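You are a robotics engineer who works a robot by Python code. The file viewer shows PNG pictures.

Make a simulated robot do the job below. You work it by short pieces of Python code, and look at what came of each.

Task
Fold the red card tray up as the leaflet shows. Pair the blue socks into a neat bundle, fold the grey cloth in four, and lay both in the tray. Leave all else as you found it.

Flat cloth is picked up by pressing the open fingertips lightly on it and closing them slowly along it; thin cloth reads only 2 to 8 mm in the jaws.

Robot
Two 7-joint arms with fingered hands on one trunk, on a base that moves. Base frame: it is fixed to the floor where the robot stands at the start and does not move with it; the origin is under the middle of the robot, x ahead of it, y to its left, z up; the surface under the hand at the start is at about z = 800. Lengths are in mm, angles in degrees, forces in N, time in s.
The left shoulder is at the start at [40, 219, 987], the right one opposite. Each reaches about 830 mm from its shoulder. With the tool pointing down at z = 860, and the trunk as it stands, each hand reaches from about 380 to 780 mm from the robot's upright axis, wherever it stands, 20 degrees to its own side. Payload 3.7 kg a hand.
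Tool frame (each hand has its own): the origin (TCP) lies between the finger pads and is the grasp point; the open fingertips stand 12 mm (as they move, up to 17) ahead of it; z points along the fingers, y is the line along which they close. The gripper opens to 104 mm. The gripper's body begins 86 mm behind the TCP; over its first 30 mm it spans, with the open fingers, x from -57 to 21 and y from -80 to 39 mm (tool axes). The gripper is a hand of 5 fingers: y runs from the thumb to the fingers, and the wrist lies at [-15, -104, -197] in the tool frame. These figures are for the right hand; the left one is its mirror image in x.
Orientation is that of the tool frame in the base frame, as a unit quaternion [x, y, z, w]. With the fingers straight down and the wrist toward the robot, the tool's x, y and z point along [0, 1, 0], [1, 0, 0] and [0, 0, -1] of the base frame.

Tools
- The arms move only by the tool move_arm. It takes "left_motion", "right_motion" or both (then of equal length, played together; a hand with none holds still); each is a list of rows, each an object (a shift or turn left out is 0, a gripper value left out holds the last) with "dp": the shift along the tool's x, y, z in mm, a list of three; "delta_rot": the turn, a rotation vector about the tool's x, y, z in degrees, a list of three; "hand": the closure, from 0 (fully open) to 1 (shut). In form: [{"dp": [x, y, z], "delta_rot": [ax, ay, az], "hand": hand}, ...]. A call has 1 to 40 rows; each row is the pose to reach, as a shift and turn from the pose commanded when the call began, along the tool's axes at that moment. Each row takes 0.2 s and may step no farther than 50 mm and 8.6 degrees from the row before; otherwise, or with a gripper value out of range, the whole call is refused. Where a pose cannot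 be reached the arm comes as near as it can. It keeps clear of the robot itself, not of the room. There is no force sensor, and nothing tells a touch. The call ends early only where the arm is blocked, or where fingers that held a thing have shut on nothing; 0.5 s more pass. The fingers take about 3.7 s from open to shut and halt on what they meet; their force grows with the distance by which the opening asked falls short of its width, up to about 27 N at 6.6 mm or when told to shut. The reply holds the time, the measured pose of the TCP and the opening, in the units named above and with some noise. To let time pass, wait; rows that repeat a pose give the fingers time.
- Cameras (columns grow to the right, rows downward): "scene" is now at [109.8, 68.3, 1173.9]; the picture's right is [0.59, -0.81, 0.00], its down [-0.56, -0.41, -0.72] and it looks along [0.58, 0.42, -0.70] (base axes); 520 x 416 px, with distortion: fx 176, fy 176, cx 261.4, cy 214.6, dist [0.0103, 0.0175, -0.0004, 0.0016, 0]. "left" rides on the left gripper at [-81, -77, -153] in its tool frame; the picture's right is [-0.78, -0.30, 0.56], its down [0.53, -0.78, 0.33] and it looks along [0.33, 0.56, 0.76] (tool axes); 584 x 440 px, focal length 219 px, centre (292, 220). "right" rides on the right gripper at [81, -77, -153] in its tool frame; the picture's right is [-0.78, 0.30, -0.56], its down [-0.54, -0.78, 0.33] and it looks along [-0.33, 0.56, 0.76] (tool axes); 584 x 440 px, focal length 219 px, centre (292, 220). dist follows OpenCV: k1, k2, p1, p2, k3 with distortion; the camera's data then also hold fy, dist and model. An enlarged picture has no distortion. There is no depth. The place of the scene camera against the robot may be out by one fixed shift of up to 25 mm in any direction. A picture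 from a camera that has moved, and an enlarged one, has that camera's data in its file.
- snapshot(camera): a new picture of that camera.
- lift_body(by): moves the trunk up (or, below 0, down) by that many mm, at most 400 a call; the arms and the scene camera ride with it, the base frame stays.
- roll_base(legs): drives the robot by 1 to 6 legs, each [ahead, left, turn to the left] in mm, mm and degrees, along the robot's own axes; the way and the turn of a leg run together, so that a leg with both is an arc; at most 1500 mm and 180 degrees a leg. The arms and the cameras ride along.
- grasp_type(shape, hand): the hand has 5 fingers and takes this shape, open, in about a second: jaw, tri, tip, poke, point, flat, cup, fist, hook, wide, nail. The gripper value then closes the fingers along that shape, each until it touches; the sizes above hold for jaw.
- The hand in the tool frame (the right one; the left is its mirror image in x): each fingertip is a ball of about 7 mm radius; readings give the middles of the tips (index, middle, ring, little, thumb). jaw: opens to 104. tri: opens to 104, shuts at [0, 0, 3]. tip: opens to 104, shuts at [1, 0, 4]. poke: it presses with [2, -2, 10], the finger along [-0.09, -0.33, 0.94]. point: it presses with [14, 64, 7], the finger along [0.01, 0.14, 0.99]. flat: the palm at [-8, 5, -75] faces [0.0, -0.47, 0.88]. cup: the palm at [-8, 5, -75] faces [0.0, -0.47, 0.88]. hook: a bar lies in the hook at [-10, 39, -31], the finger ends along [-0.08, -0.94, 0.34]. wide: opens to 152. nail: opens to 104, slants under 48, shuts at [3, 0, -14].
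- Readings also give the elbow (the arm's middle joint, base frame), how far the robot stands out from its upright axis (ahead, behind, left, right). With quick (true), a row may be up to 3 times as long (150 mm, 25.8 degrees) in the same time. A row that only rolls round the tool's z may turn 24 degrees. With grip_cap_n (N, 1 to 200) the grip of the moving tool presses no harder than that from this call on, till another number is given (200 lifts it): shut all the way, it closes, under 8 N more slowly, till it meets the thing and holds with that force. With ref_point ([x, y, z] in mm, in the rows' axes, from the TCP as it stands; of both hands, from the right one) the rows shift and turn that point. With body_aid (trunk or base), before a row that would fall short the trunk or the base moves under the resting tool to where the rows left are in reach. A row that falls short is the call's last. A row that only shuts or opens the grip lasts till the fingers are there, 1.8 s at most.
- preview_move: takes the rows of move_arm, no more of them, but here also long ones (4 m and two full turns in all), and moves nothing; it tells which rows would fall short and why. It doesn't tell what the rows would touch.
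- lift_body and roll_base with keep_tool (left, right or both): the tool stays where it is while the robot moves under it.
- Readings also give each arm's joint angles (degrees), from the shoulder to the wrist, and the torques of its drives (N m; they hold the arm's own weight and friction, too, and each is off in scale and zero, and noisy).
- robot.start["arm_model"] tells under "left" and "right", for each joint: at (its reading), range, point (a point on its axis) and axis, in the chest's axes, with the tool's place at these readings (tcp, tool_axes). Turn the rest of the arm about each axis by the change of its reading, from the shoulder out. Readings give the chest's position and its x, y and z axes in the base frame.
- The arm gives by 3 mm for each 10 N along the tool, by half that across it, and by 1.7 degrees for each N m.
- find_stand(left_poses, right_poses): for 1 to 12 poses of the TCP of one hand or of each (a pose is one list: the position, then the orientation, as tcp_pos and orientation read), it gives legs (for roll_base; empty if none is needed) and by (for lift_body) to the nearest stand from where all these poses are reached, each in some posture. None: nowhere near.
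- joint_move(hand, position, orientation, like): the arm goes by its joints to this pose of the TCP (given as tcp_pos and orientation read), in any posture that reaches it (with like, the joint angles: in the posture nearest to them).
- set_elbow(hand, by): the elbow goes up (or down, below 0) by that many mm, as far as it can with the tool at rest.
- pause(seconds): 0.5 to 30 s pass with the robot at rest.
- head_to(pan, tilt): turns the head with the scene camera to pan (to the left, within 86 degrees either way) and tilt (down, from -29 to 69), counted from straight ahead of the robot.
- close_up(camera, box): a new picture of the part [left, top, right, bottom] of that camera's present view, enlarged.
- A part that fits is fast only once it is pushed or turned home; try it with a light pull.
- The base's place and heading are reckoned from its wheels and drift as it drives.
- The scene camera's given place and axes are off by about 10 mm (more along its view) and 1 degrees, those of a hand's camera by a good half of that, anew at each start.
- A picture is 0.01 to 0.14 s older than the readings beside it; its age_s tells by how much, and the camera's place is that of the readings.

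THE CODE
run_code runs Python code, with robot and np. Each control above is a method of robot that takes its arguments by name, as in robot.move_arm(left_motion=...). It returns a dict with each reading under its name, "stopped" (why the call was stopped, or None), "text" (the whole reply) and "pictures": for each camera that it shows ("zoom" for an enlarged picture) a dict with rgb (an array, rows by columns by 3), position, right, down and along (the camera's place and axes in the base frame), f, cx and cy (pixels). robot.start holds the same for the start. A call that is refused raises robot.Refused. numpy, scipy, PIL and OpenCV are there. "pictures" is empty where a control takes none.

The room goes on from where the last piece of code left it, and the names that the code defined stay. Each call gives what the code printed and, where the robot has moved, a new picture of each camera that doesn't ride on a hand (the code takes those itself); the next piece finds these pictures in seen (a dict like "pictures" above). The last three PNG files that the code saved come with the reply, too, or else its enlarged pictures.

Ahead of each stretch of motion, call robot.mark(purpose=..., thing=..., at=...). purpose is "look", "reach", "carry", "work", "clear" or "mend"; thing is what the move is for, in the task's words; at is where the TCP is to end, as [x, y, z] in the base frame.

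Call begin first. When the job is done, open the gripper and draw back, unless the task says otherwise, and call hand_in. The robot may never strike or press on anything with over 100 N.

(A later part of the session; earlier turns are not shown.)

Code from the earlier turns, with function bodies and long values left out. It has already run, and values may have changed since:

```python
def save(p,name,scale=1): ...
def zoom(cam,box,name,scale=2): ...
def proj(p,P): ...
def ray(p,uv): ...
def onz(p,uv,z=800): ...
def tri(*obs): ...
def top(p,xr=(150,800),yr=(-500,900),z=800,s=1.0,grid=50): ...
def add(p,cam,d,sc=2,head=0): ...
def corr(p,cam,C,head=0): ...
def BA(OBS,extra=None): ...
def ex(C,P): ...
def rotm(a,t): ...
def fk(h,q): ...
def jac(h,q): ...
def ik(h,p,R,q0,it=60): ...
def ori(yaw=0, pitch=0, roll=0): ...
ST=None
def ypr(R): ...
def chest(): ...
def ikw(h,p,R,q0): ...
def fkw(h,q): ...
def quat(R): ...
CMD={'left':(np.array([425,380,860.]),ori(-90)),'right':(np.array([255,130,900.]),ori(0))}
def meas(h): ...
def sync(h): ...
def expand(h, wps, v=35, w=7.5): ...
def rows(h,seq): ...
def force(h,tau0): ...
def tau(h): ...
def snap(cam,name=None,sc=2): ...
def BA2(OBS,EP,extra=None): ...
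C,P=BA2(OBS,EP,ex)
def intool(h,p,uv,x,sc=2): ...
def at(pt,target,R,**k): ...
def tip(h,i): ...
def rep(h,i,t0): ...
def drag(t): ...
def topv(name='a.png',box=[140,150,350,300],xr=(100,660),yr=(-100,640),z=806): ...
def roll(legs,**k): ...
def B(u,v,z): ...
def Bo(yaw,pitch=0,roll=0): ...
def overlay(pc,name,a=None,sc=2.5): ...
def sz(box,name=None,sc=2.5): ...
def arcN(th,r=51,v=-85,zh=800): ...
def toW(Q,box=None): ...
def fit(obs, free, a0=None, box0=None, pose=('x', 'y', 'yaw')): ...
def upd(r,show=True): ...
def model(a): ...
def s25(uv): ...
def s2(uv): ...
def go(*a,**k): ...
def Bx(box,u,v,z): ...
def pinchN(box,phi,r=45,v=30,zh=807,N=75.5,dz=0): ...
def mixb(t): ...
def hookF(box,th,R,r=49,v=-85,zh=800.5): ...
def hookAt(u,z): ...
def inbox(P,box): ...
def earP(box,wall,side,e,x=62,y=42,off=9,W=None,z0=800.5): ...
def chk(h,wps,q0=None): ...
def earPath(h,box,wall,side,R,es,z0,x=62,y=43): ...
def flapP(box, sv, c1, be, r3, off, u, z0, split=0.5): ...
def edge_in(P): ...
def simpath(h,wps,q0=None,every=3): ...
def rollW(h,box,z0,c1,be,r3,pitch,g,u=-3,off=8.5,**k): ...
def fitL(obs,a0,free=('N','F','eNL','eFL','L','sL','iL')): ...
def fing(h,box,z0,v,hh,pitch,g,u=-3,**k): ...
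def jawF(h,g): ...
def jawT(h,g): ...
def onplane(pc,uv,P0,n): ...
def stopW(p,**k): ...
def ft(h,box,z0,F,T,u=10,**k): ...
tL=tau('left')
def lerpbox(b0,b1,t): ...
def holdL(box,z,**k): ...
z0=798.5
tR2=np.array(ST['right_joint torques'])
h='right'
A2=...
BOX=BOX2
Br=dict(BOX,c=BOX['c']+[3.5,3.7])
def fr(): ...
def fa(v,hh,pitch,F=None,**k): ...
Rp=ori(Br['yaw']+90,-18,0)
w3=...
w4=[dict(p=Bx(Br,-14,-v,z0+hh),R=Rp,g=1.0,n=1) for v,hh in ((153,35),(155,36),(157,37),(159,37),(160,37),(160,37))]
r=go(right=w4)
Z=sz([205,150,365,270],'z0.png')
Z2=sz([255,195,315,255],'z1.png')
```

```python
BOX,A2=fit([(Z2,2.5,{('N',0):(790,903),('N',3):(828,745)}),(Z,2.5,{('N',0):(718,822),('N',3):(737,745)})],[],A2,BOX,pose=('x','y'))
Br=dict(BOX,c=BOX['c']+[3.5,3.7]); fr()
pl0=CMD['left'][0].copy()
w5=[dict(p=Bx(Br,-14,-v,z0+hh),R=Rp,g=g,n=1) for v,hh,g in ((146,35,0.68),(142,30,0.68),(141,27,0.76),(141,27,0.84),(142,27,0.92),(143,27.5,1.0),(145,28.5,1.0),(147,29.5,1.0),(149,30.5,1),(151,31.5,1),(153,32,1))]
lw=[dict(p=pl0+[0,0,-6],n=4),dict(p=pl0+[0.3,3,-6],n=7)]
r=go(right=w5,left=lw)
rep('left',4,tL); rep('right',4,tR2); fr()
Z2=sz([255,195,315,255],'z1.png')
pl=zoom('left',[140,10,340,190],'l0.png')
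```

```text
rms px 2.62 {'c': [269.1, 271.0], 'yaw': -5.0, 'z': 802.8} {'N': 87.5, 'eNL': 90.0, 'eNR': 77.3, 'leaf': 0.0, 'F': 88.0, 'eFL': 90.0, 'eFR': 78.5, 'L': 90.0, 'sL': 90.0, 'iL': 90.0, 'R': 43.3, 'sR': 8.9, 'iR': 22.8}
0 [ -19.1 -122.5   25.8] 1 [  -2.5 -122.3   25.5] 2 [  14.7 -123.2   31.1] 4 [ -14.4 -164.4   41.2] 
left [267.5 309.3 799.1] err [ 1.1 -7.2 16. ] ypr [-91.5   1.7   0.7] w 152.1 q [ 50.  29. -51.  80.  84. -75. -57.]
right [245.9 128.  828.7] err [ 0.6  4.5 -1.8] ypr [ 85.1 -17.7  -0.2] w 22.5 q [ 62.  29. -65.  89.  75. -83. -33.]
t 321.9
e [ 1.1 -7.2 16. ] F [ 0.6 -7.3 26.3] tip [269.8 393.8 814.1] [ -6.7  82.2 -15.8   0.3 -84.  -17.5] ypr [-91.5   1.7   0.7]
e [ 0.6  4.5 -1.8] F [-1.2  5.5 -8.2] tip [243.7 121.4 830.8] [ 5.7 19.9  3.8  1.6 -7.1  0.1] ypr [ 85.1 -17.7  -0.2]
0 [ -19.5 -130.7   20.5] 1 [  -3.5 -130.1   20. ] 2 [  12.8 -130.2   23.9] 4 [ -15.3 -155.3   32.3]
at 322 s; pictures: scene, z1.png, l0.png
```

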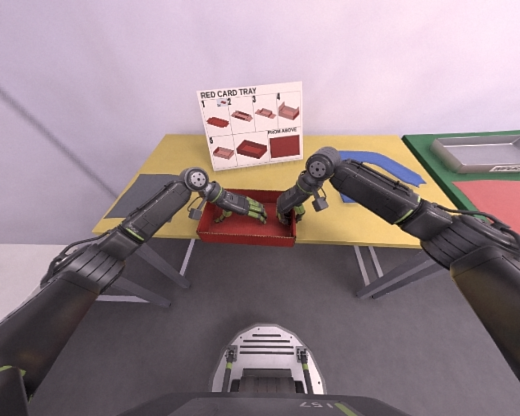

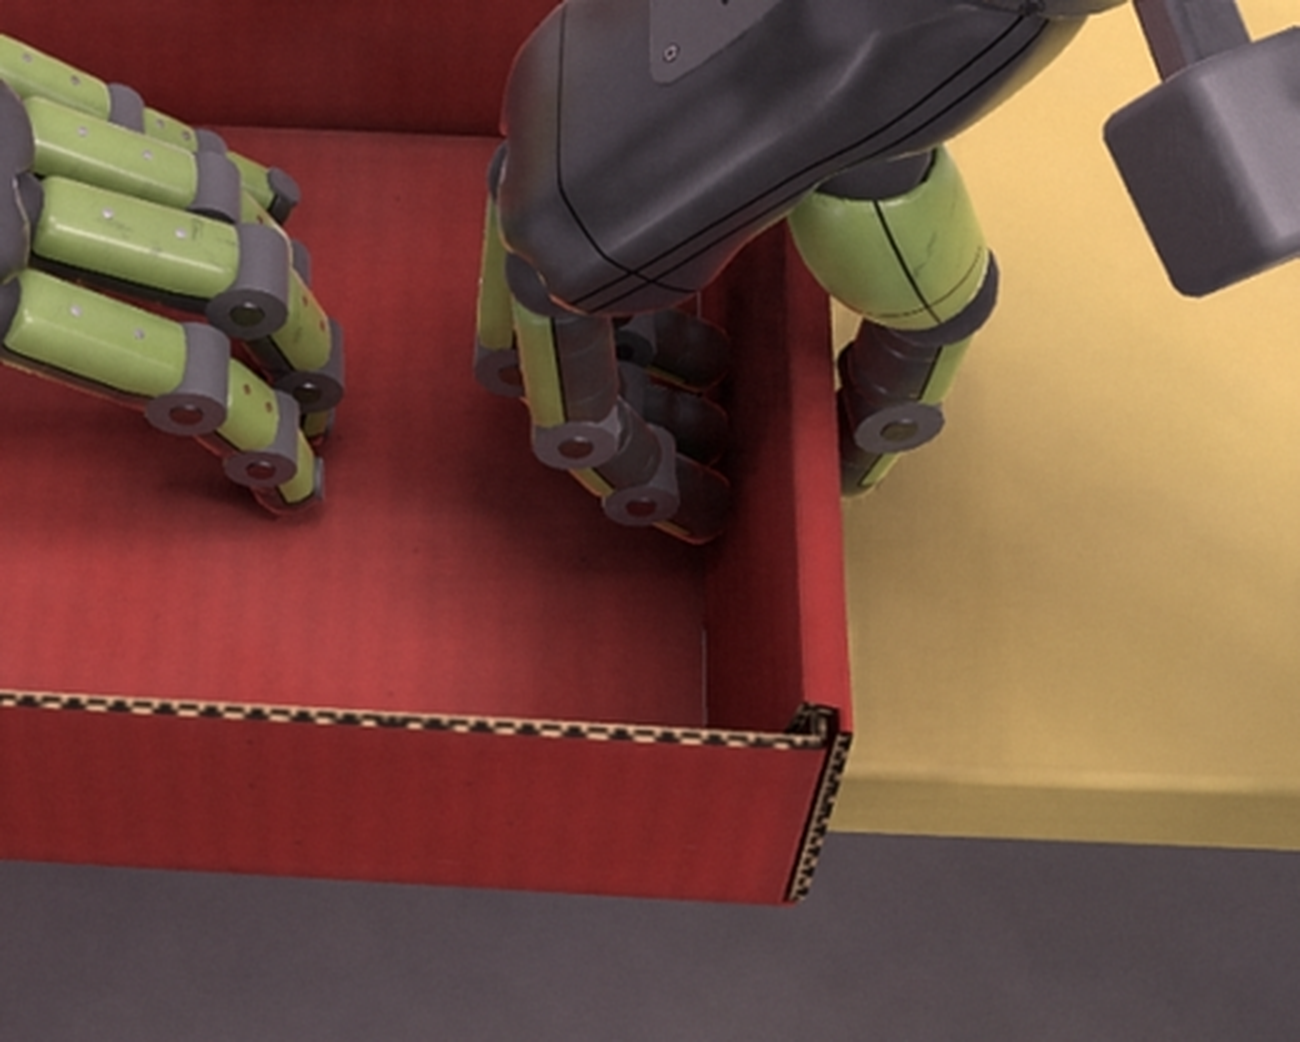

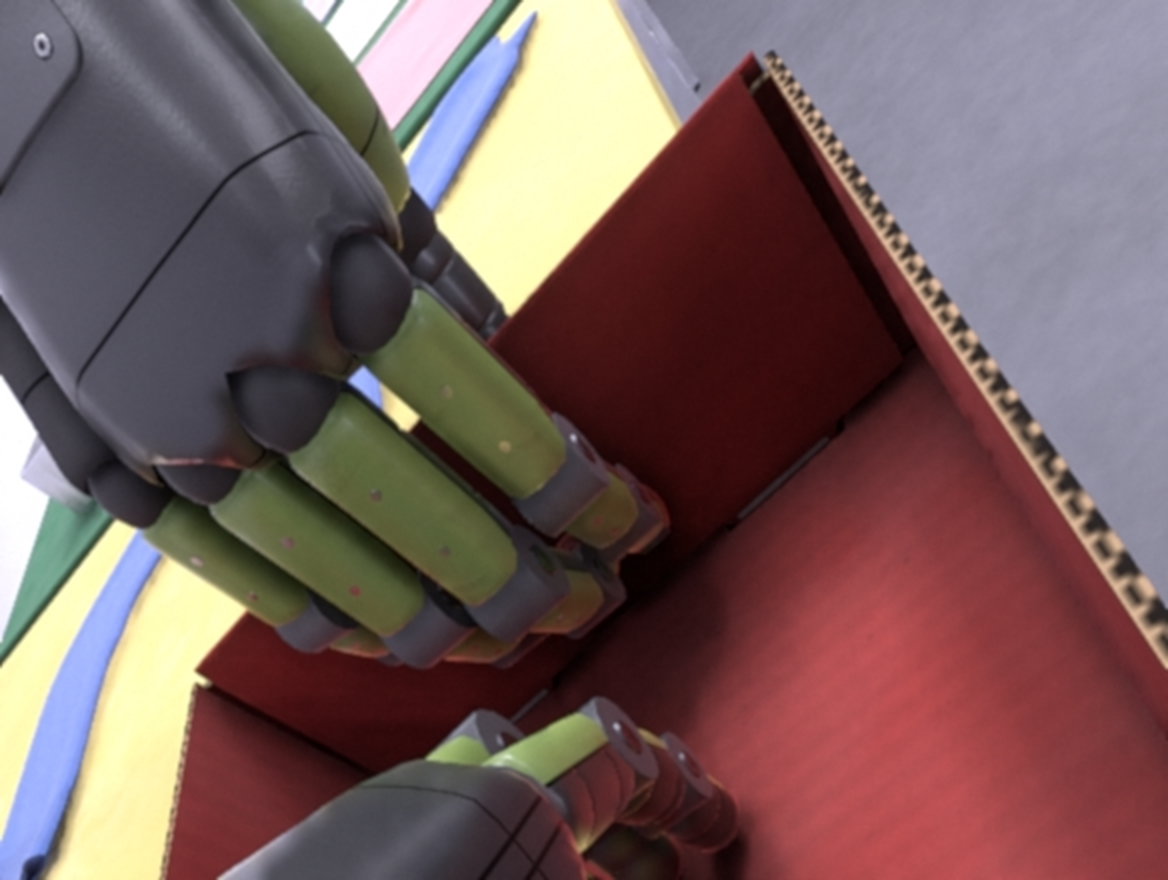

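```python
w6=[dict(p=Bx(Br,-14,-v,z0+hh),R=Rp,g=1,n=1) for v,hh in ((155,32),(157,32),(159,32),(160.5,31.5))]
r=go(right=w6)
rep('left',4,tL); rep('right',4,tR2); fr()
Z2=sz([255,195,315,255],'z1.png')
pl=zoom('left',[140,10,340,190],'l0.png')
```

```text
left [267.2 309.3 799. ] err [ 0.8 -7.2 15.9] ypr [-91.6   1.7   0.7] w 152.1 q [ 50.  28. -51.  80.  84. -75. -57.]
right [245.4 124.7 829.7] err [ 0.8  8.6 -0.3] ypr [ 85.2 -17.4  -0.4] w 15.9 q [ 62.  29. -64.  90.  76. -83. -33.]
t 323.4
e [ 0.8 -7.2 15.9] F [ 0.7 -9.2 26.2] tip [269.7 393.7 814. ] [ -6.7  82.2 -15.8   0.3 -84.  -17.5] ypr [-91.6   1.7   0.7]
e [ 0.8  8.6 -0.3] F [ 0.  12.  -7.1] tip [244.3 122.5 830.4] [ 6.9 16.6  4.2  0.9 -2.4  0. ] ypr [ 85.2 -17.4  -0.4]
0 [ -20.9 -137.3   22.2] 1 [  -3.5 -135.3   23.1] 2 [  12.7 -135.8   25.7] 4 [ -14.8 -154.1   31.9]
at 323 s; pictures: scene, z1.png, l0.png
```

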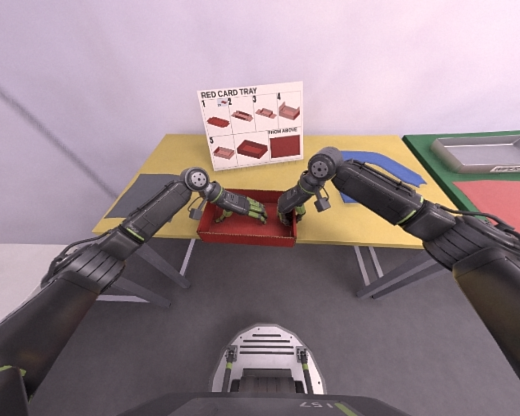

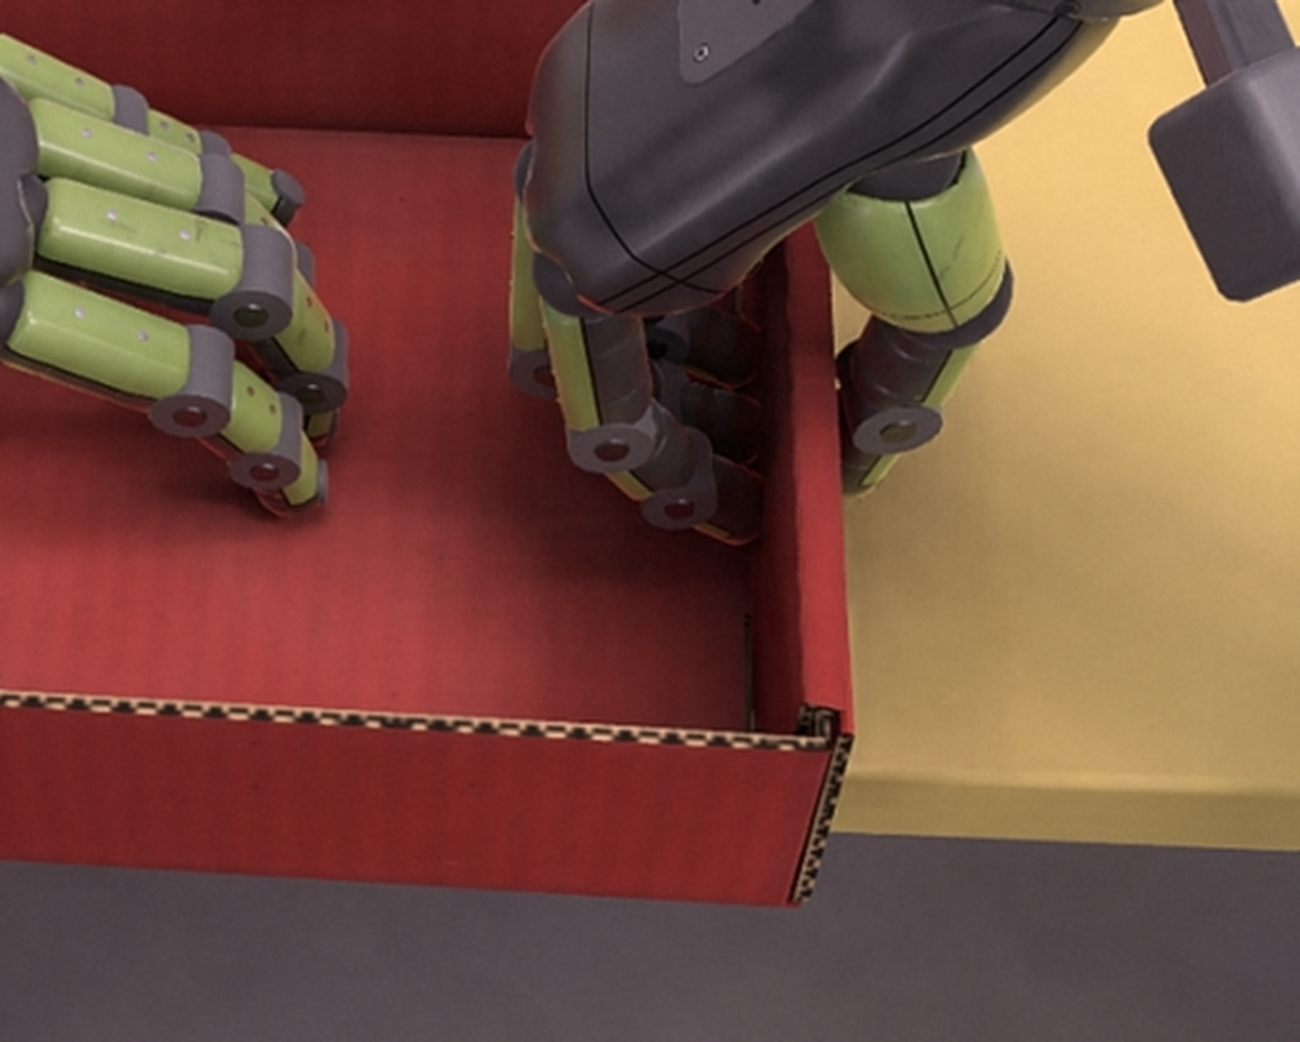

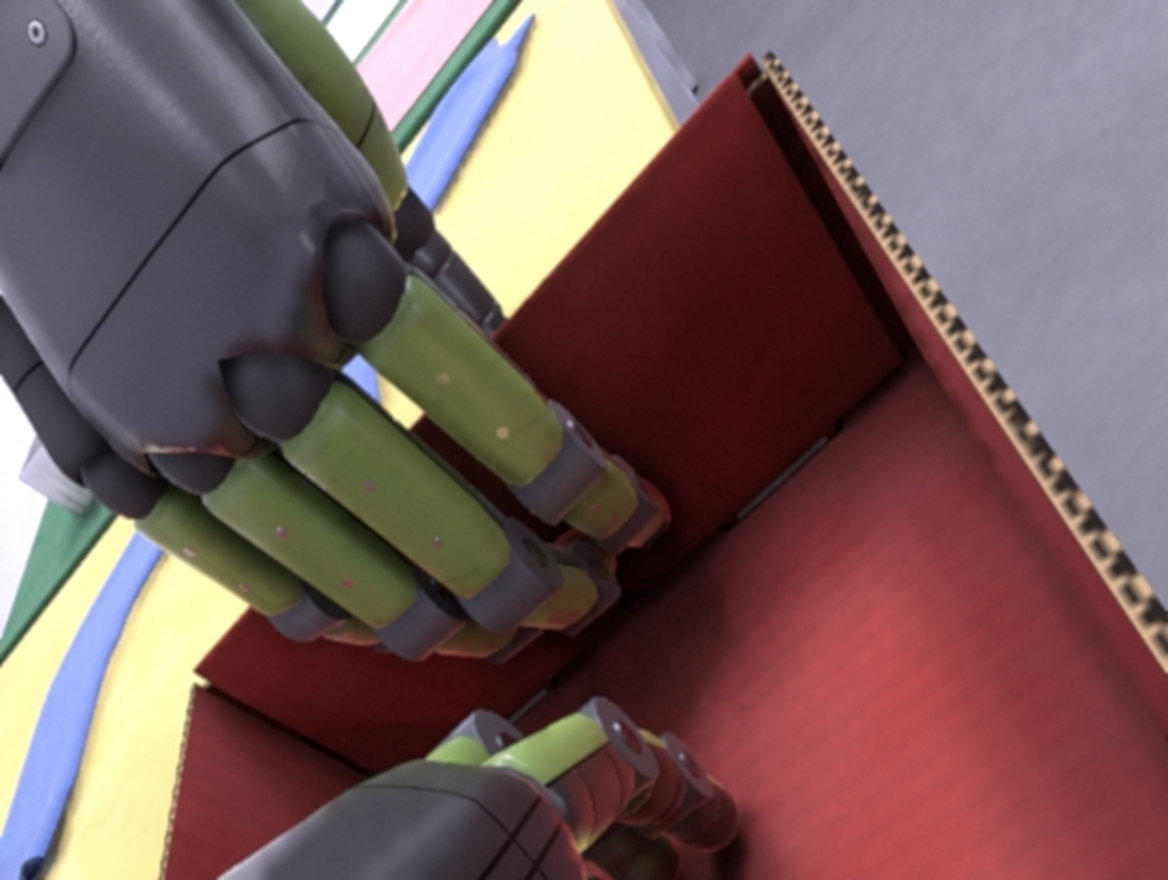

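```python
w7=[dict(p=Bx(Br,-14,-v,z0+hh),R=Rp,g=g,n=1) for v,hh,g in ((156,27,1),(153,22,1),(152,20,1),(149,22,0.82),(147,26,0.72))]
r=go(right=w7)
rep('right',4,tR2); fr()
pl=zoom('left',[140,10,340,190],'l0.png')
Z2=sz([255,195,315,255],'z1.png')
```

```text
left [267.1 309.  799.1] err [ 0.7 -7.5 16. ] ypr [-91.6   1.7   0.8] w 152.1 q [ 50.  29. -51.  80.  84. -75. -57.]
right [245.4 130.3 824.7] err [-0.4  0.8  0.2] ypr [ 84.7 -18.   -0.3] w 31.5 q [ 62.  28. -65.  88.  74. -83. -32.]
t 324.9
e [-0.4  0.8  0.2] F [-3.6 -3.3 -2.7] tip [242.9 109.4 829.2] [  7.5  23.9   4.3   0.6 -21.4   2.2] ypr [ 84.7 -18.   -0.3]
0 [ -21.8 -124.8   14.7] 1 [  -4.4 -124.9   16.5] 2 [  11.7 -125.    19.2] 4 [ -15.1 -167.3   30.7]
at 325 s; pictures: scene, l0.png, z1.png
```

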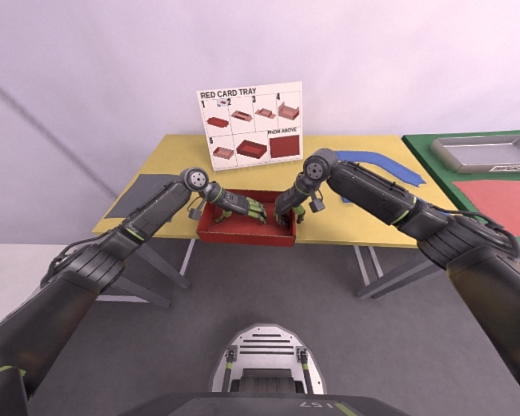

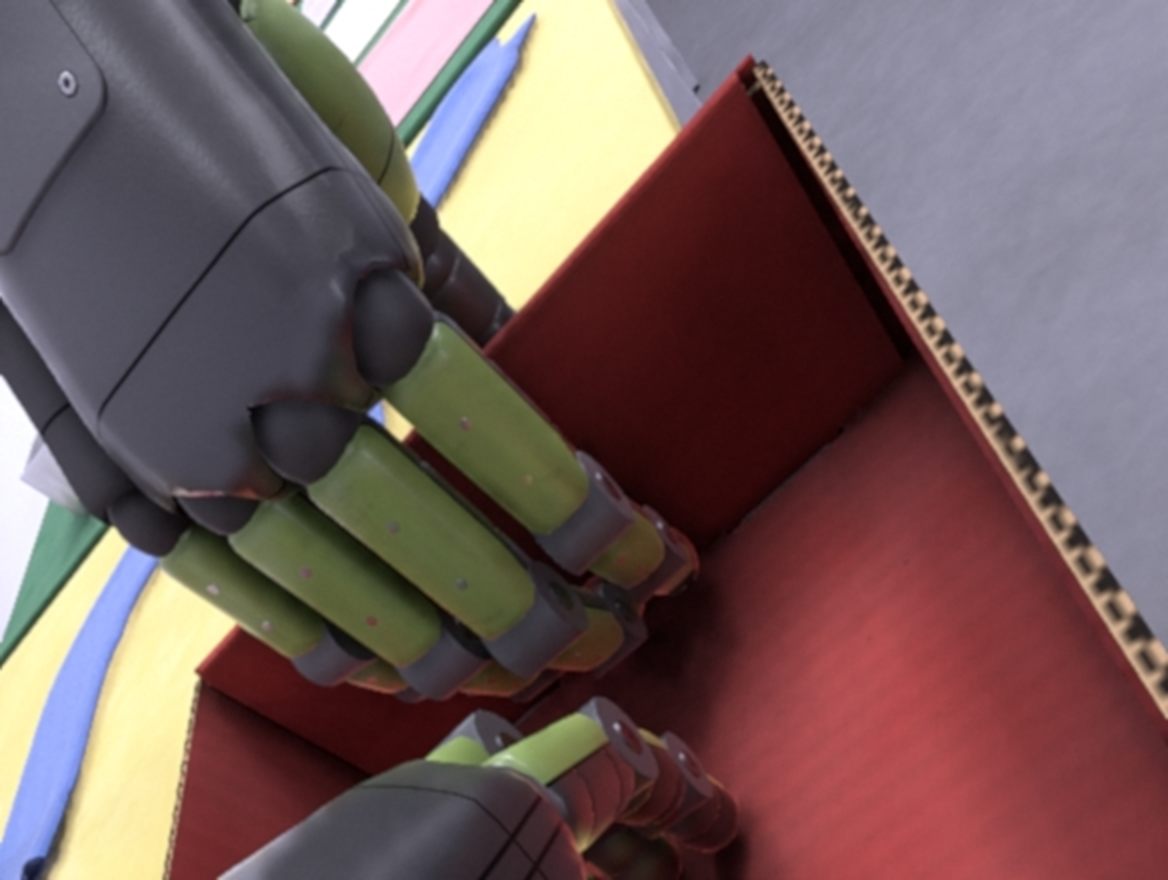

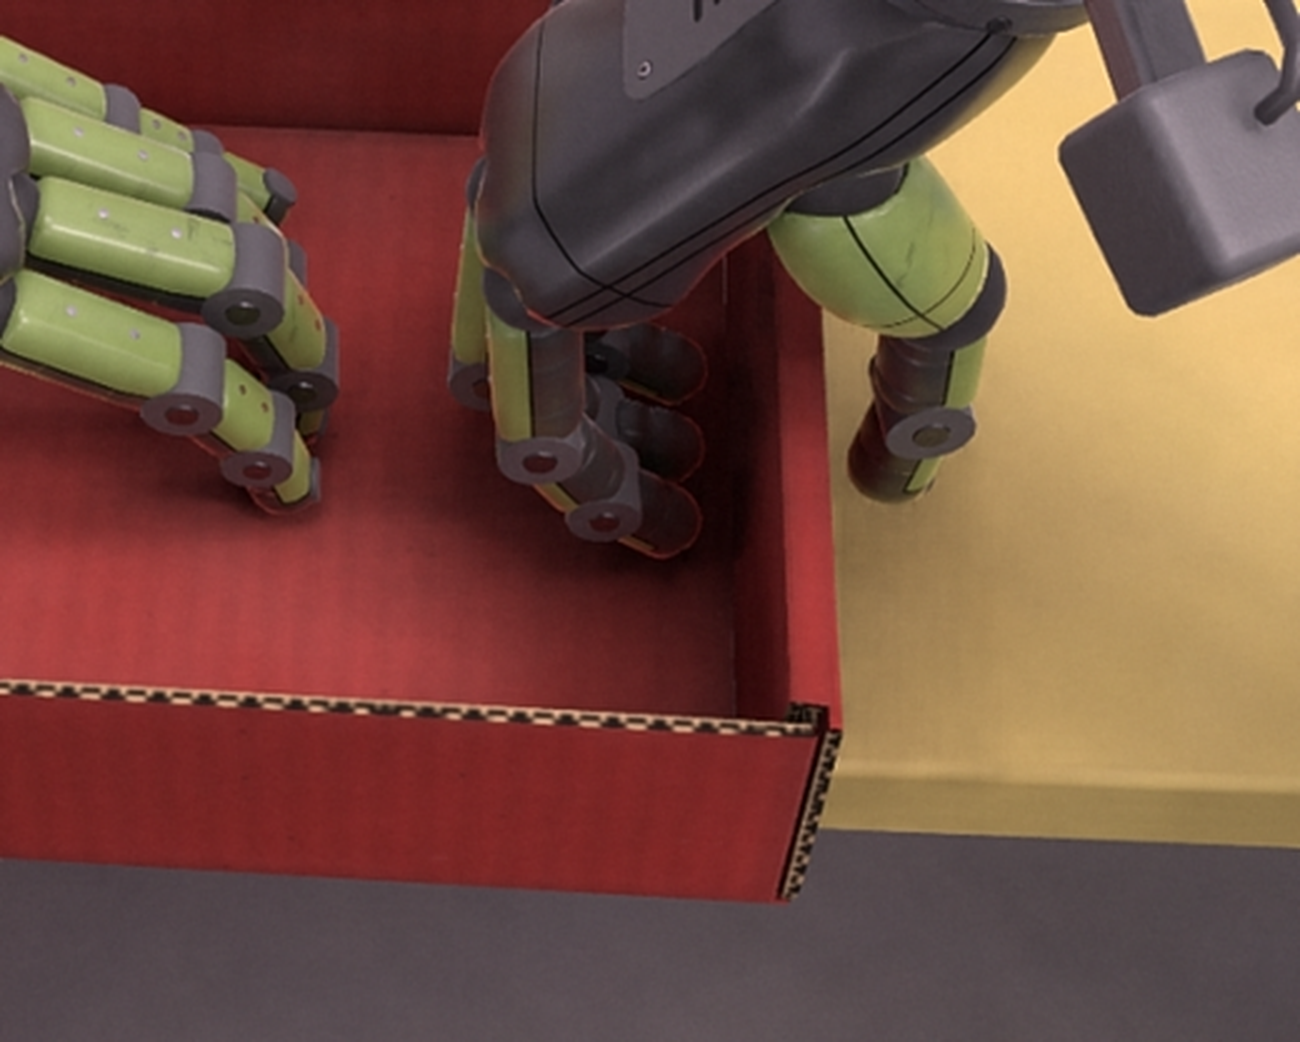

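```python
g=0.72
w8=[dict(p=Bx(Br,-14,-146,z0+48),R=ori(Br['yaw']+90,-11),n=1),dict(p=Bx(Br,-14,-146,z0+68),R=ori(Br['yaw']+90,-4),n=1),fing(h,Br,z0,127,83,3,g,u=3,n=1),fing(h,Br,z0,135,87,10,g,u=3,n=1),fing(h,Br,z0,141,85,17,g,u=3,n=1),fing(h,Br,z0,143.5,78,24,g,u=3,n=1),fing(h,Br,z0,143.5,68,26,g,u=3,n=1),fing(h,Br,z0,143.5,59,26,g,u=3,n=2)]
robot.mark(purpose='work',thing='red card tray right top fold',at=w8[-1]['p'].round().tolist())
r=go(right=w8,left=[dict(p=pl0+[0,-1,2],n=5)])
rep('left',4,tL); rep('right',4,tR2); fr()
pl=zoom('left',[140,10,340,190],'l0.png')
Z2=sz([255,195,315,255],'z1.png')
```

```text
T [-172.   82.]
T [-180.   81.]
T [-185.   73.]
T [-185.   61.]
T [-185.   50.]
T [-185.   41.]
left [266.1 308.5 800.5] err [-0.  -4.   9.4] ypr [-91.5   1.8   0.5] w 151.8 q [ 50.  28. -51.  80.  85. -76. -57.]
right [251.2 111.  862.5] err [ 1.   0.2 11.2] ypr [85.  27.4 -0.8] w 31.2 q [ 40.  40. -39.  87. 109. -66. -67.]
t 327.2
e [-0.  -4.   9.4] F [ 3.8 -4.2 13.5] tip [269.2 393.3 814.6] [ -6.7  82.2 -15.8   1.  -84.4 -16.8] ypr [-91.5   1.8   0.5]
e [ 1.   0.2 11.2] F [-3.7 -5.9 18.5] tip [249.7  92.7 849.7] [  6.   21.8   4.6  -0.1 -22.2   2.9] ypr [85.  27.4 -0.8]
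0 [ -12.9 -143.4   69.9] 1 [   5.  -142.6   72.5] 2 [  19.1 -145.    74.5] 4 [  -6.8 -183.3   51.2]
at 327 s; pictures: scene, l0.png, z1.png
```

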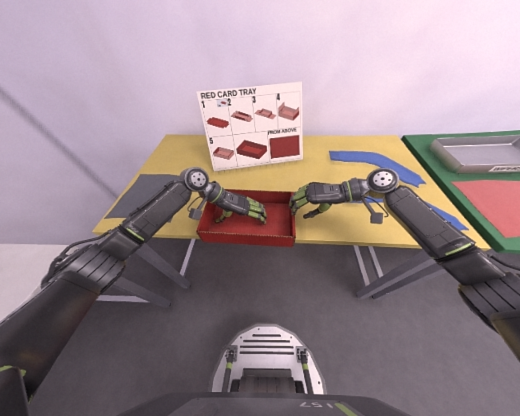

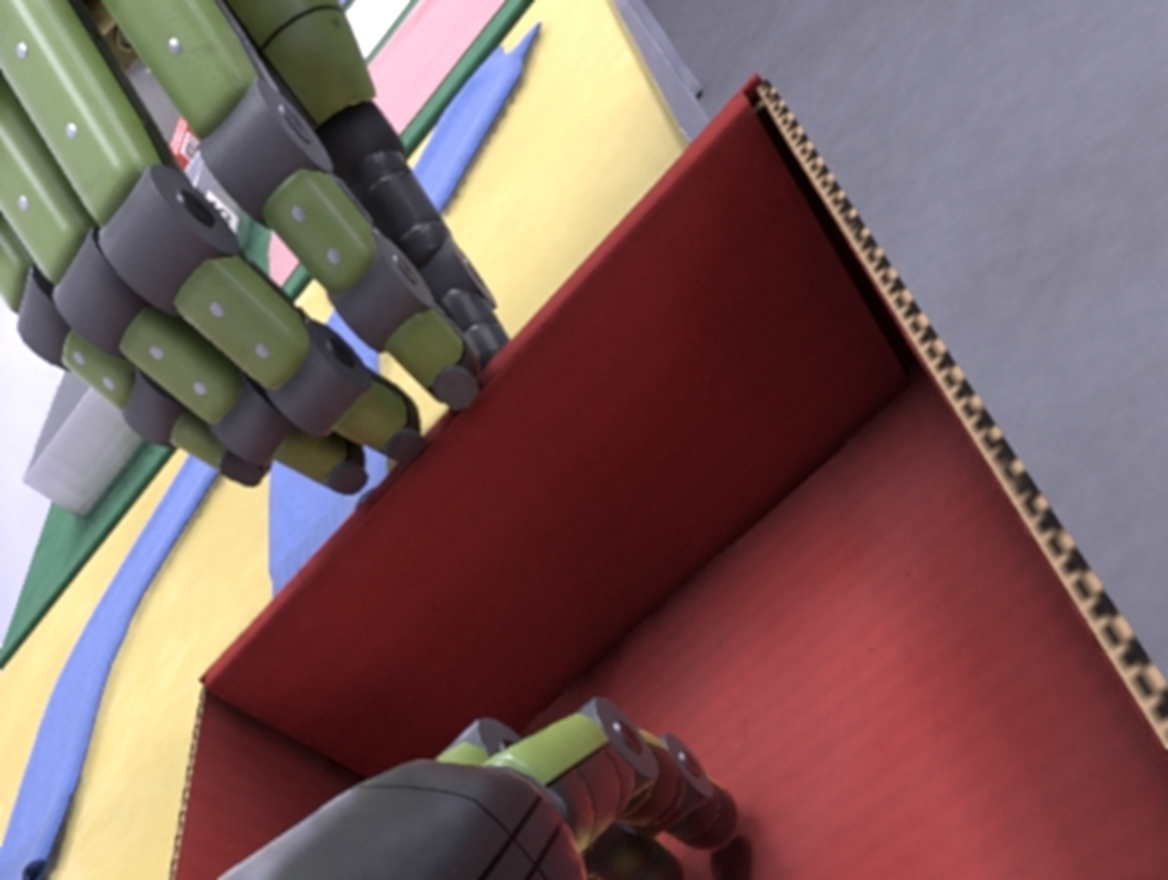

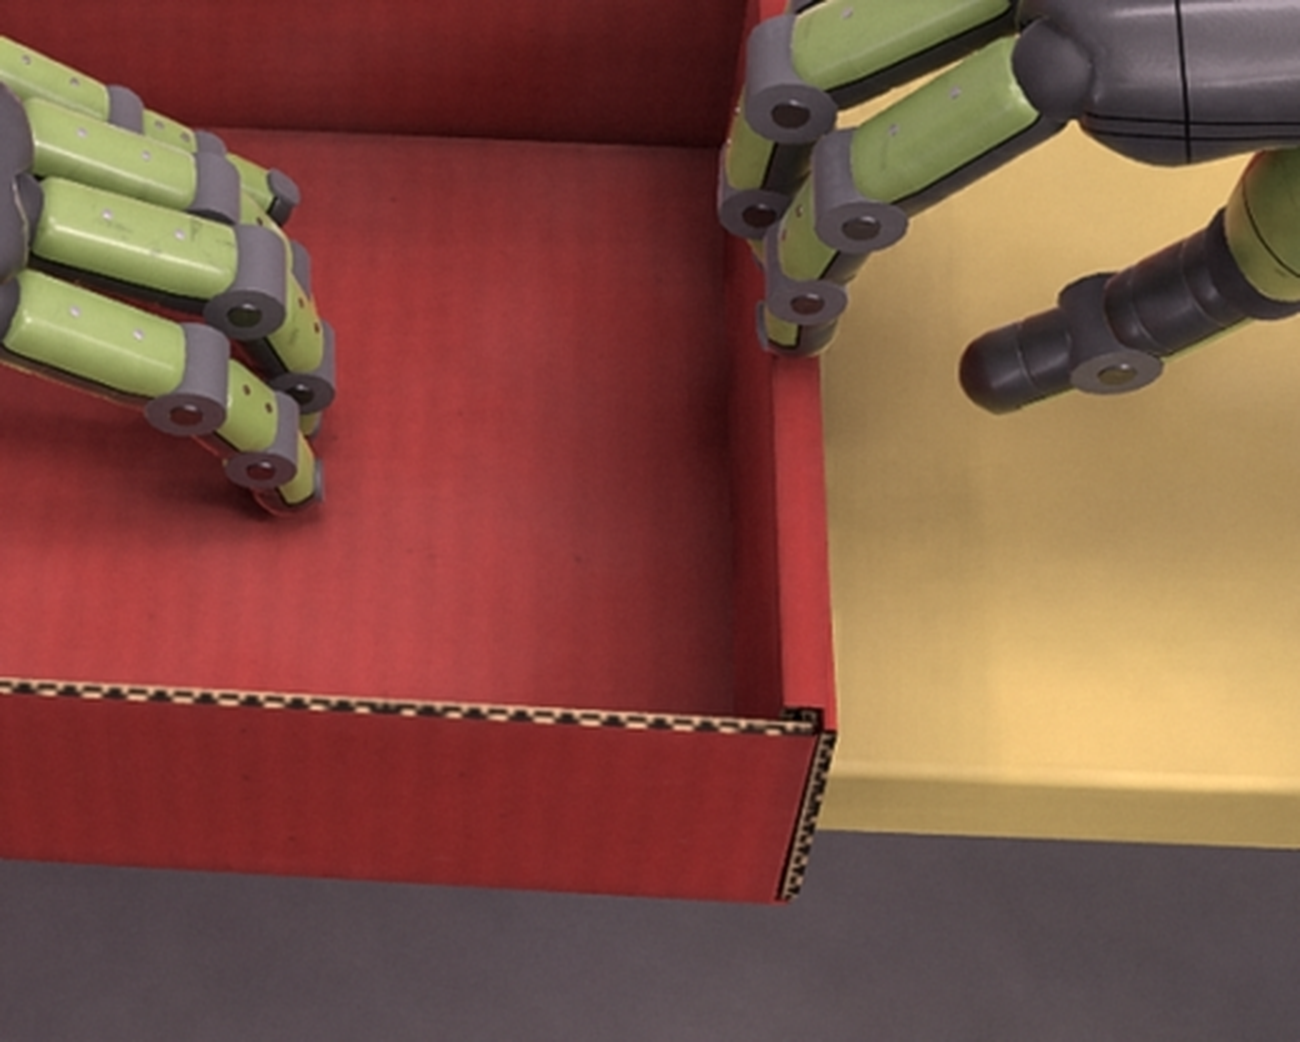

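```python
ps=corr(snap('scene','s0.png'),'scene',C)
for nm,px,z in (('Rfoot',(720,596),0),('Rfoot2',(750,580),0),('Lfoot',(378,577),0),('Lfoot2',(340,614),0),('basefront',(527,648),200),('basefront',(527,648),280),('baseL',(425,750),200),('baseR',(645,750),200)):
    print(nm,onz(ps,(np.array(px)+0.5)/2-0.5,z).round(0))
print(robot.start['text'] if 'text' in robot.start else robot.start.keys())
sz([300,220,460,340],'z0.png')
tipsL=np.array([[-6.2,82.4,-15],[10.6,85,-13.6],[27.4,82.6,-17.2],[46,79.1,-37.8],[0.2,-83.8,-15.9]])
for rl in (15,-15):
    R=Bo(-103.3,0,rl); print(rl,[(inbox(Bx(BOX,0,0,0)+R@t,BOX)).round(0).tolist() for t in tipsL], (R@[15,-104,-197]).round(0))
```

```text
Rfoot [ 182. -417.    0.]
Rfoot2 [ 233. -537.    0.]
Lfoot [263. 769.   0.]
Lfoot2 [147. 869.   0.]
basefront [ 18. 237. 200.]
basefront [ 10. 236. 280.]
baseL [-176.  480.  200.]
baseR [-180.  -30.  200.]
time_s: 0.0
left_tcp_pos: [317.7, 438.1, 918.7]
left_orientation: [0.709, 0.705, 0.001, 0.001]
left_width: 103.5
left_shape: jaw
left_fingertips: [[-5.3, 57.8, 3.4], [11.0, 59.3, 3.9], [28.6, 59.9, 0.1], [43.4, 57.1, -19.0], [0.2, -58.7, 1.3]]
left_joint angles: [-16.1, 71.5, 61.4, 125.1, 84.8, -101.7, 18.7]
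left_joint torques: [5.38, 11.59, 5.54, -1.45, -0.24, 0.79, -0.02]
left_elbow: [26.0, 525.8, 904.0]
right_tcp_pos: [420.3, 71.2, 1017.7]
right_orientation: [0.708, 0.706, -0.004, 0.001]
right_width: 103.8
right_shape: jaw
right_fingertips: [[5.5, 57.6, 2.9], [-10.9, 58.5, 2.9], [-27.9, 58.7, 0.0], [-43.1, 56.2, -19.8], [0.1, -59.6, 2.4]]
right_joint angles: [119.1, 5.4, -77.8, 92.3, -97.3, 101.9, -94.8]
right_joint torques: [12.17, 2.74, 5.27, -1.86, -0.74, -0.11, 0.05]
right_elbow: [315.2, -230.0, 1145.0]
trunk travel left (down, up): [-224.0, 248.0]
robot x, y, heading: [-1.2, -0.8, 0.1]
stands out: [500.0, 430.0, 590.0, 280.0]
chest position: [0.3, 2.3, 986.4]
chest axes: [[1.0, 0.0, -0.0003], [0.0, 1.0, -0.0023], [0.0003, 0.0023, 1.0]]
head pan, tilt: [36.3, 44.0]
15 [[-29.0, -78.0, 13.0], [-13.0, -84.0, 16.0], [2.0, -85.0, 24.0], [16.0, -85.0, 48.0], [15.0, 82.0, 15.0]] [ -2. 110. 194.]
-15 [[-21.0, -80.0, 16.0], [-6.0, -86.0, 10.0], [11.0, -87.0, 10.0], [35.0, -89.0, 25.0], [23.0, 81.0, 15.0]] [ 95.  78. 186.]
at 327 s; pictures: s0.png, z0.png
```

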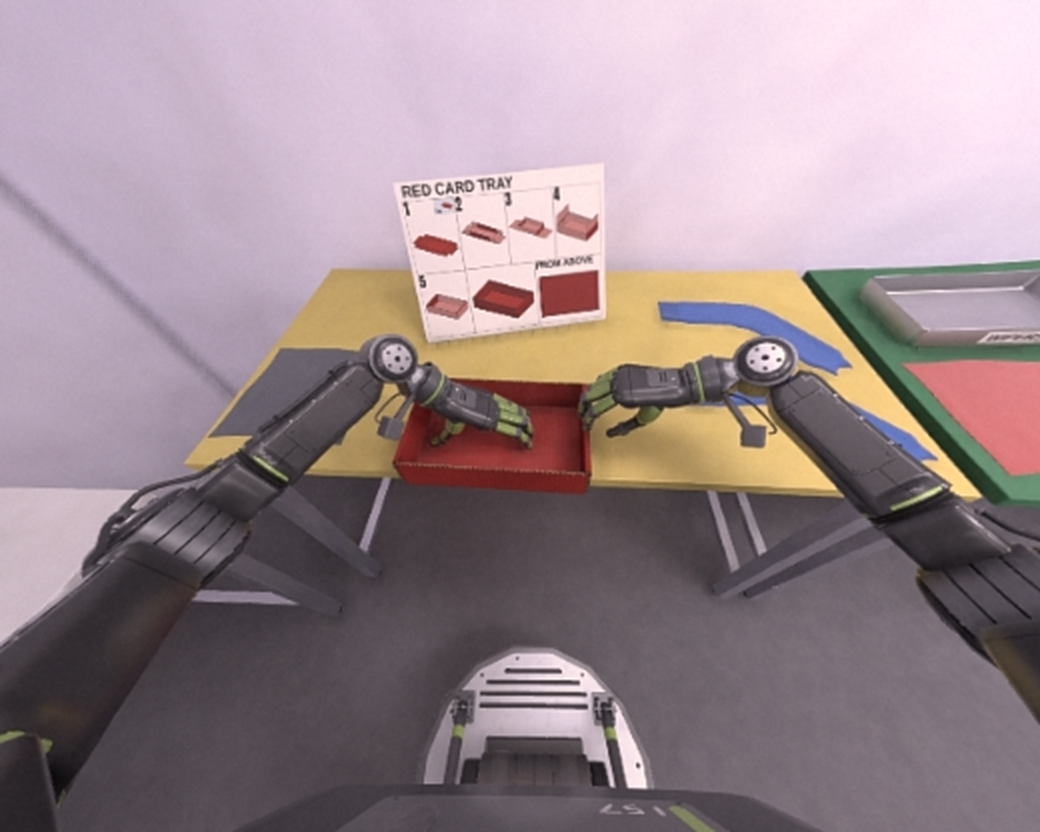

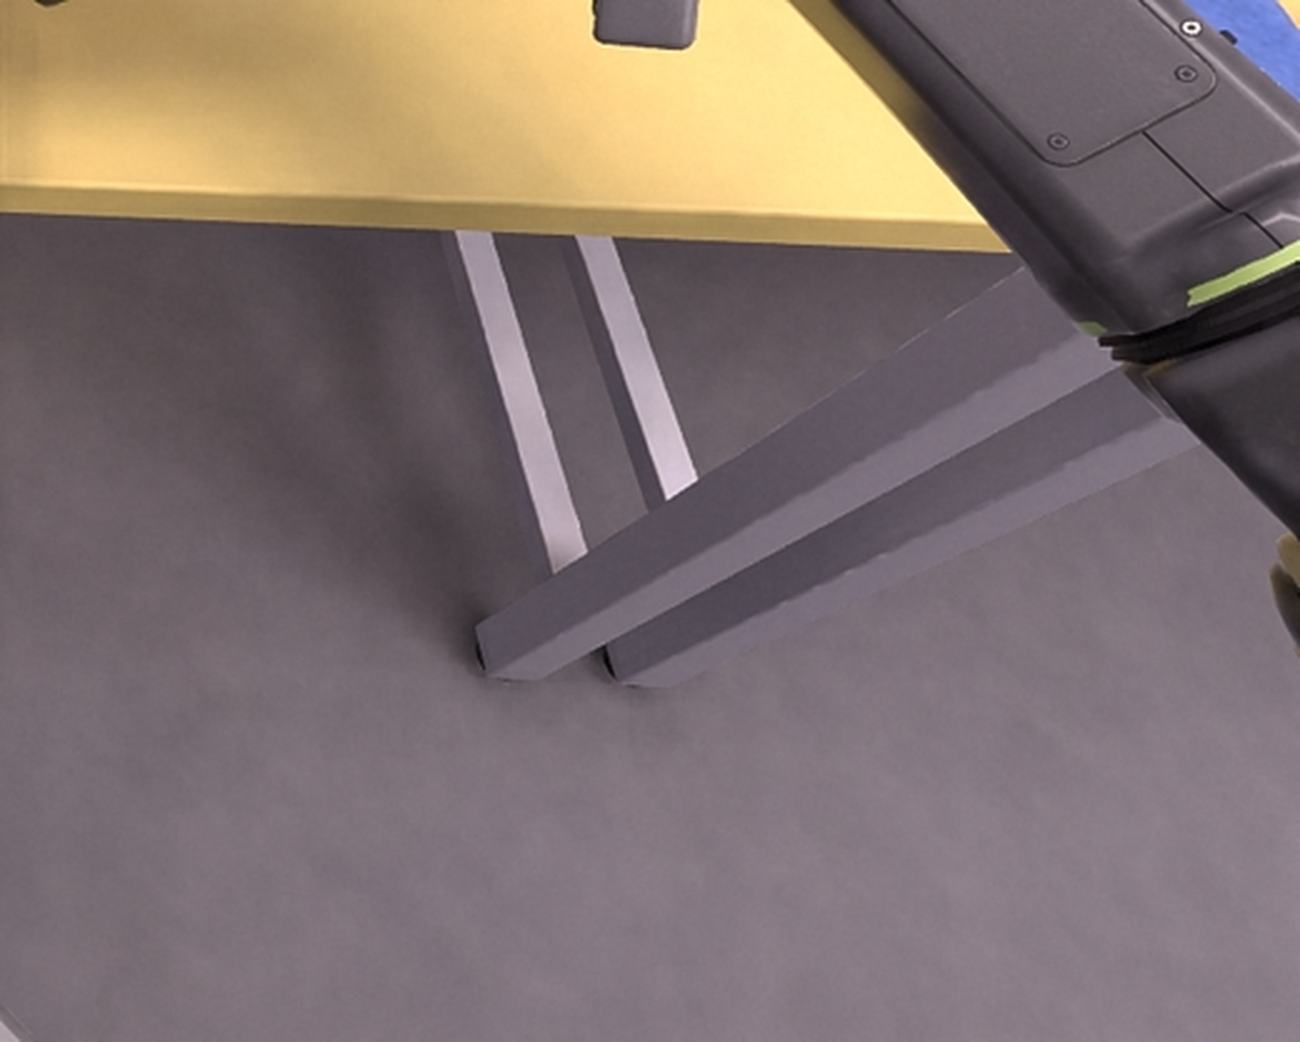

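```python
def virt(wps,B,dz=0):
    b0=np.array(ST['robot x, y, heading']); Rz=rotm([0,0,1],np.radians(b0[2]-B[2]))
    return [dict(w,p=Rz@(np.array(w['p'],float)-[B[0],B[1],dz])+[b0[0],b0[1],0],R=Rz@w['R']) for w in wps]
Rps=Bo(-102.3,0,20)
lw=[dict(p=Bx(BOX,-3,35,808),R=Bo(-88,0,2),n=1),dict(p=Bx(BOX,60,34,810),R=Rps,n=3),dict(p=Bx(BOX,128,34,810),R=Rps,v=14),dict(p=Bx(BOX,116,30,822),R=Rps,n=1),dict(p=Bx(BOX,95,20,915),R=Bo(-85,0,5),n=3)]
simpath('left',lw)
for B,dz in (((-110,-60,-30),0),((-110,-60,-30),-60),((-80,-90,-25),-40)):
    print(B,dz)
    chk('left',virt([dict(p=[650,-125,810],R=ori(-50)),dict(p=[520,-110,960],R=ori(-50)),dict(p=[385,-100,810],R=ori(-50))],B,dz))
    chk('right',virt([dict(p=[450,-400,810],R=ori(20)),dict(p=[340,-400,960],R=ori(20)),dict(p=[222,-400,810],R=ori(20)),dict(p=[385,-110,810],R=ori(70))],B,dz))
```

```text
0 [269. 306. 808.] [ 52.  28. -52.  80.  83. -76. -57.] elbow [ 43. 576. 971.] err 0.0
3 [316. 301. 810.] [ 53.  25. -51.  73.  84. -73. -78.] elbow [ 53. 562. 974.] err 0.0
6 [359. 297. 810.] [ 57.  20. -50.  60.  85. -72. -90.] elbow [ 72. 535. 986.] err 0.0
9 [400. 294. 810.] [  64.   12.  -50.   40.   87.  -73. -101.] elbow [  98.  490. 1014.] err 0.0
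12 [376. 287. 868.] [ 66.  16. -51.  54.  85. -78. -77.] elbow [  98.  513. 1026.] err 0.0
14 [365. 283. 915.] [ 71.  16. -51.  56.  85. -82. -61.] elbow [ 106.  512. 1048.] err 0.0
(-110, -60, -30) 0
   [460. 544. 810.] [ 64.  28. -43.  36.  65. -55. -26.] [np.float64(0.0), np.float64(33.9), array([ 303.7,  352.2, -112.8])]
   [339. 493. 960.] [ 66.  53. -52.  93.  68. -73.  14.] [np.float64(0.0), np.float64(42.4), array([232.6, 459.2, -69.8])]
   [217. 434. 810.] [ 42.  60. -60. 119.  43. -59.  39.] [np.float64(0.0), np.float64(24.8), array([ 162.6,  484.4, -118.7])]
   [422. 206. 810.] [ 68.   6. -62.  41.  71. -54. -25.] [np.float64(0.0), np.float64(28.9), array([ 336.6, -236.4, -112.6])]
   [327. 151. 960.] [ 76.  31. -66.  88.  76. -70.   2.] [np.float64(0.0), np.float64(45.5), array([ 314.5, -370. ,  -58.8])]
   [224.  93. 810.] [ 53.  49. -68. 110.  62. -54.   7.] [np.float64(0.0), np.float64(34.1), array([ 220.3, -449.9, -127.3])]
   [222. 426. 810.] [ 67. -11. -76.  52.  87. -62. -47.] [np.float64(0.0), np.float64(11.9), array([ 323.8, -141.2, -117.9])]
(-110, -60, -30) -60
   [460. 544. 870.] [ 68.  31. -46.  43.  66. -61. -20.] [np.float64(0.0), np.float64(41.0), array([303.1, 368.7, -91.2])]
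   [ 339.  493. 1020.] [ 78.  53. -57.  91.  74. -77.  14.] [np.float64(0.0), np.float64(38.2), array([242. , 459.8, -31.3])]
   [217. 434. 870.] [ 56.  64. -65. 123.  52. -63.  41.] [np.float64(0.0), np.float64(20.7), array([173.7, 493.6, -79.1])]
   [422. 206. 870.] [ 72.   8. -63.  47.  72. -60. -19.] [np.float64(0.0), np.float64(31.5), array([ 344.2, -250.4,  -86.6])]
   [ 327.  151. 1020.] [ 85.  31. -67.  86.  82. -73.   3.] [np.float64(0.0), np.float64(41.9), array([ 321.3, -367.8,  -18. ])]
   [224.  93. 870.] [ 63.  51. -70. 114.  68. -59.  10.] [np.float64(0.0), np.float64(30.4), array([ 231.9, -457.5,  -91.3])]
   [222. 426. 870.] [ 73. -10. -76.  57.  90. -65. -41.] [np.float64(0.0), np.float64(13.4), array([ 337.4, -149.4,  -85.1])]
(-80, -90, -25) -40
   [445. 497. 850.] [ 64.  31. -47.  52.  65. -61. -17.] [np.float64(0.0), np.float64(49.6), array([ 295.5,  368.6, -110.8])]
   [ 321.  456. 1000.] [ 75.  52. -57.  97.  73. -75.  15.] [np.float64(0.0), np.float64(39.7), array([242.2, 457.7, -43.3])]
   [194. 409. 850.] [ 52.  62. -65. 126.  48. -62.  41.] [np.float64(0.0), np.float64(17.5), array([173.3, 489.2, -93.7])]
   [378. 164. 850.] [ 65.  22. -63.  71.  65. -61.  -4.] [np.float64(0.0), np.float64(44.7), array([ 317. , -321.8, -118.6])]
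   [ 278.  118. 1000.] [ 81.  41. -66. 103.  78. -73.  14.] [np.float64(0.0), np.float64(41.5), array([ 288.4, -416.8,  -32.4])]
   [171.  68. 850.] [ 56.  61. -70. 126.  59. -56.  21.] [np.float64(0.0), np.float64(18.2), array([ 186.6, -488.1,  -91.3])]
   [198. 400. 850.] [ 69.  -1. -77.  72.  82. -62. -28.] [np.float64(0.0), np.float64(21.5), array([ 336.7, -193.6, -109.8])]
at 327 s; pictures: none, as the robot has not moved
```

```python
b=np.array(ST['robot x, y, heading'])
pR=CMD['right'][0].copy()
lw=[dict(p=Bx(BOX,-4,37,797),n=1),dict(p=Bx(BOX,-3,36,808),R=Bo(-88,0,2),n=1),dict(p=Bx(BOX,60,34,810),R=Rps,n=3),dict(p=Bx(BOX,126,34,810),R=Rps,v=14)]
rw=[dict(p=pR+[0,-3,28],n=1),dict(p=pR+[-10,-30,60],R=ori(80,22),n=1,v=45),dict(p=[150,-90,950],R=ori(50,5),g=0.55,n=8)]
robot.mark(purpose='carry',thing='red card tray',at=lw[-1]['p'].round().tolist())
simpath('right',rw)
r=go(left=lw,right=rw)
Z=sz([185,130,345,260],'z0.png')
```

```text
0 [250. 108. 879.] [ 43.  41. -40.  88. 109. -67. -63.] elbow [ -14. -194.  964.] err 0.0
3 [218.  38. 921.] [ 41.  57. -37. 105. 105. -63. -44.] elbow [ -64. -259. 1011.] err 0.0
6 [184. -26. 935.] [ 36.  73. -33. 115. 105. -58. -34.] elbow [-122. -298. 1064.] err 0.0
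9 [150. -90. 950.] [ 30.  93. -31. 120. 110. -49. -29.] elbow [-183. -315. 1149.] err 0.0
left [397.2 293.3 809.5] err [-0.4 -0.6 -0.5] ypr [-107.6   -0.    19.8] w 151.8 q [  63.   12.  -49.   42.   85.  -74. -100.]
right [149.6 -89.6 950.4] err [-0.4  0.4  0.4] ypr [49.8  5.4  0. ] w 45.0 q [ 29.  95. -31. 121. 112. -47. -30.]
t 330.8
at 331 s; pictures: scene, z0.png
```

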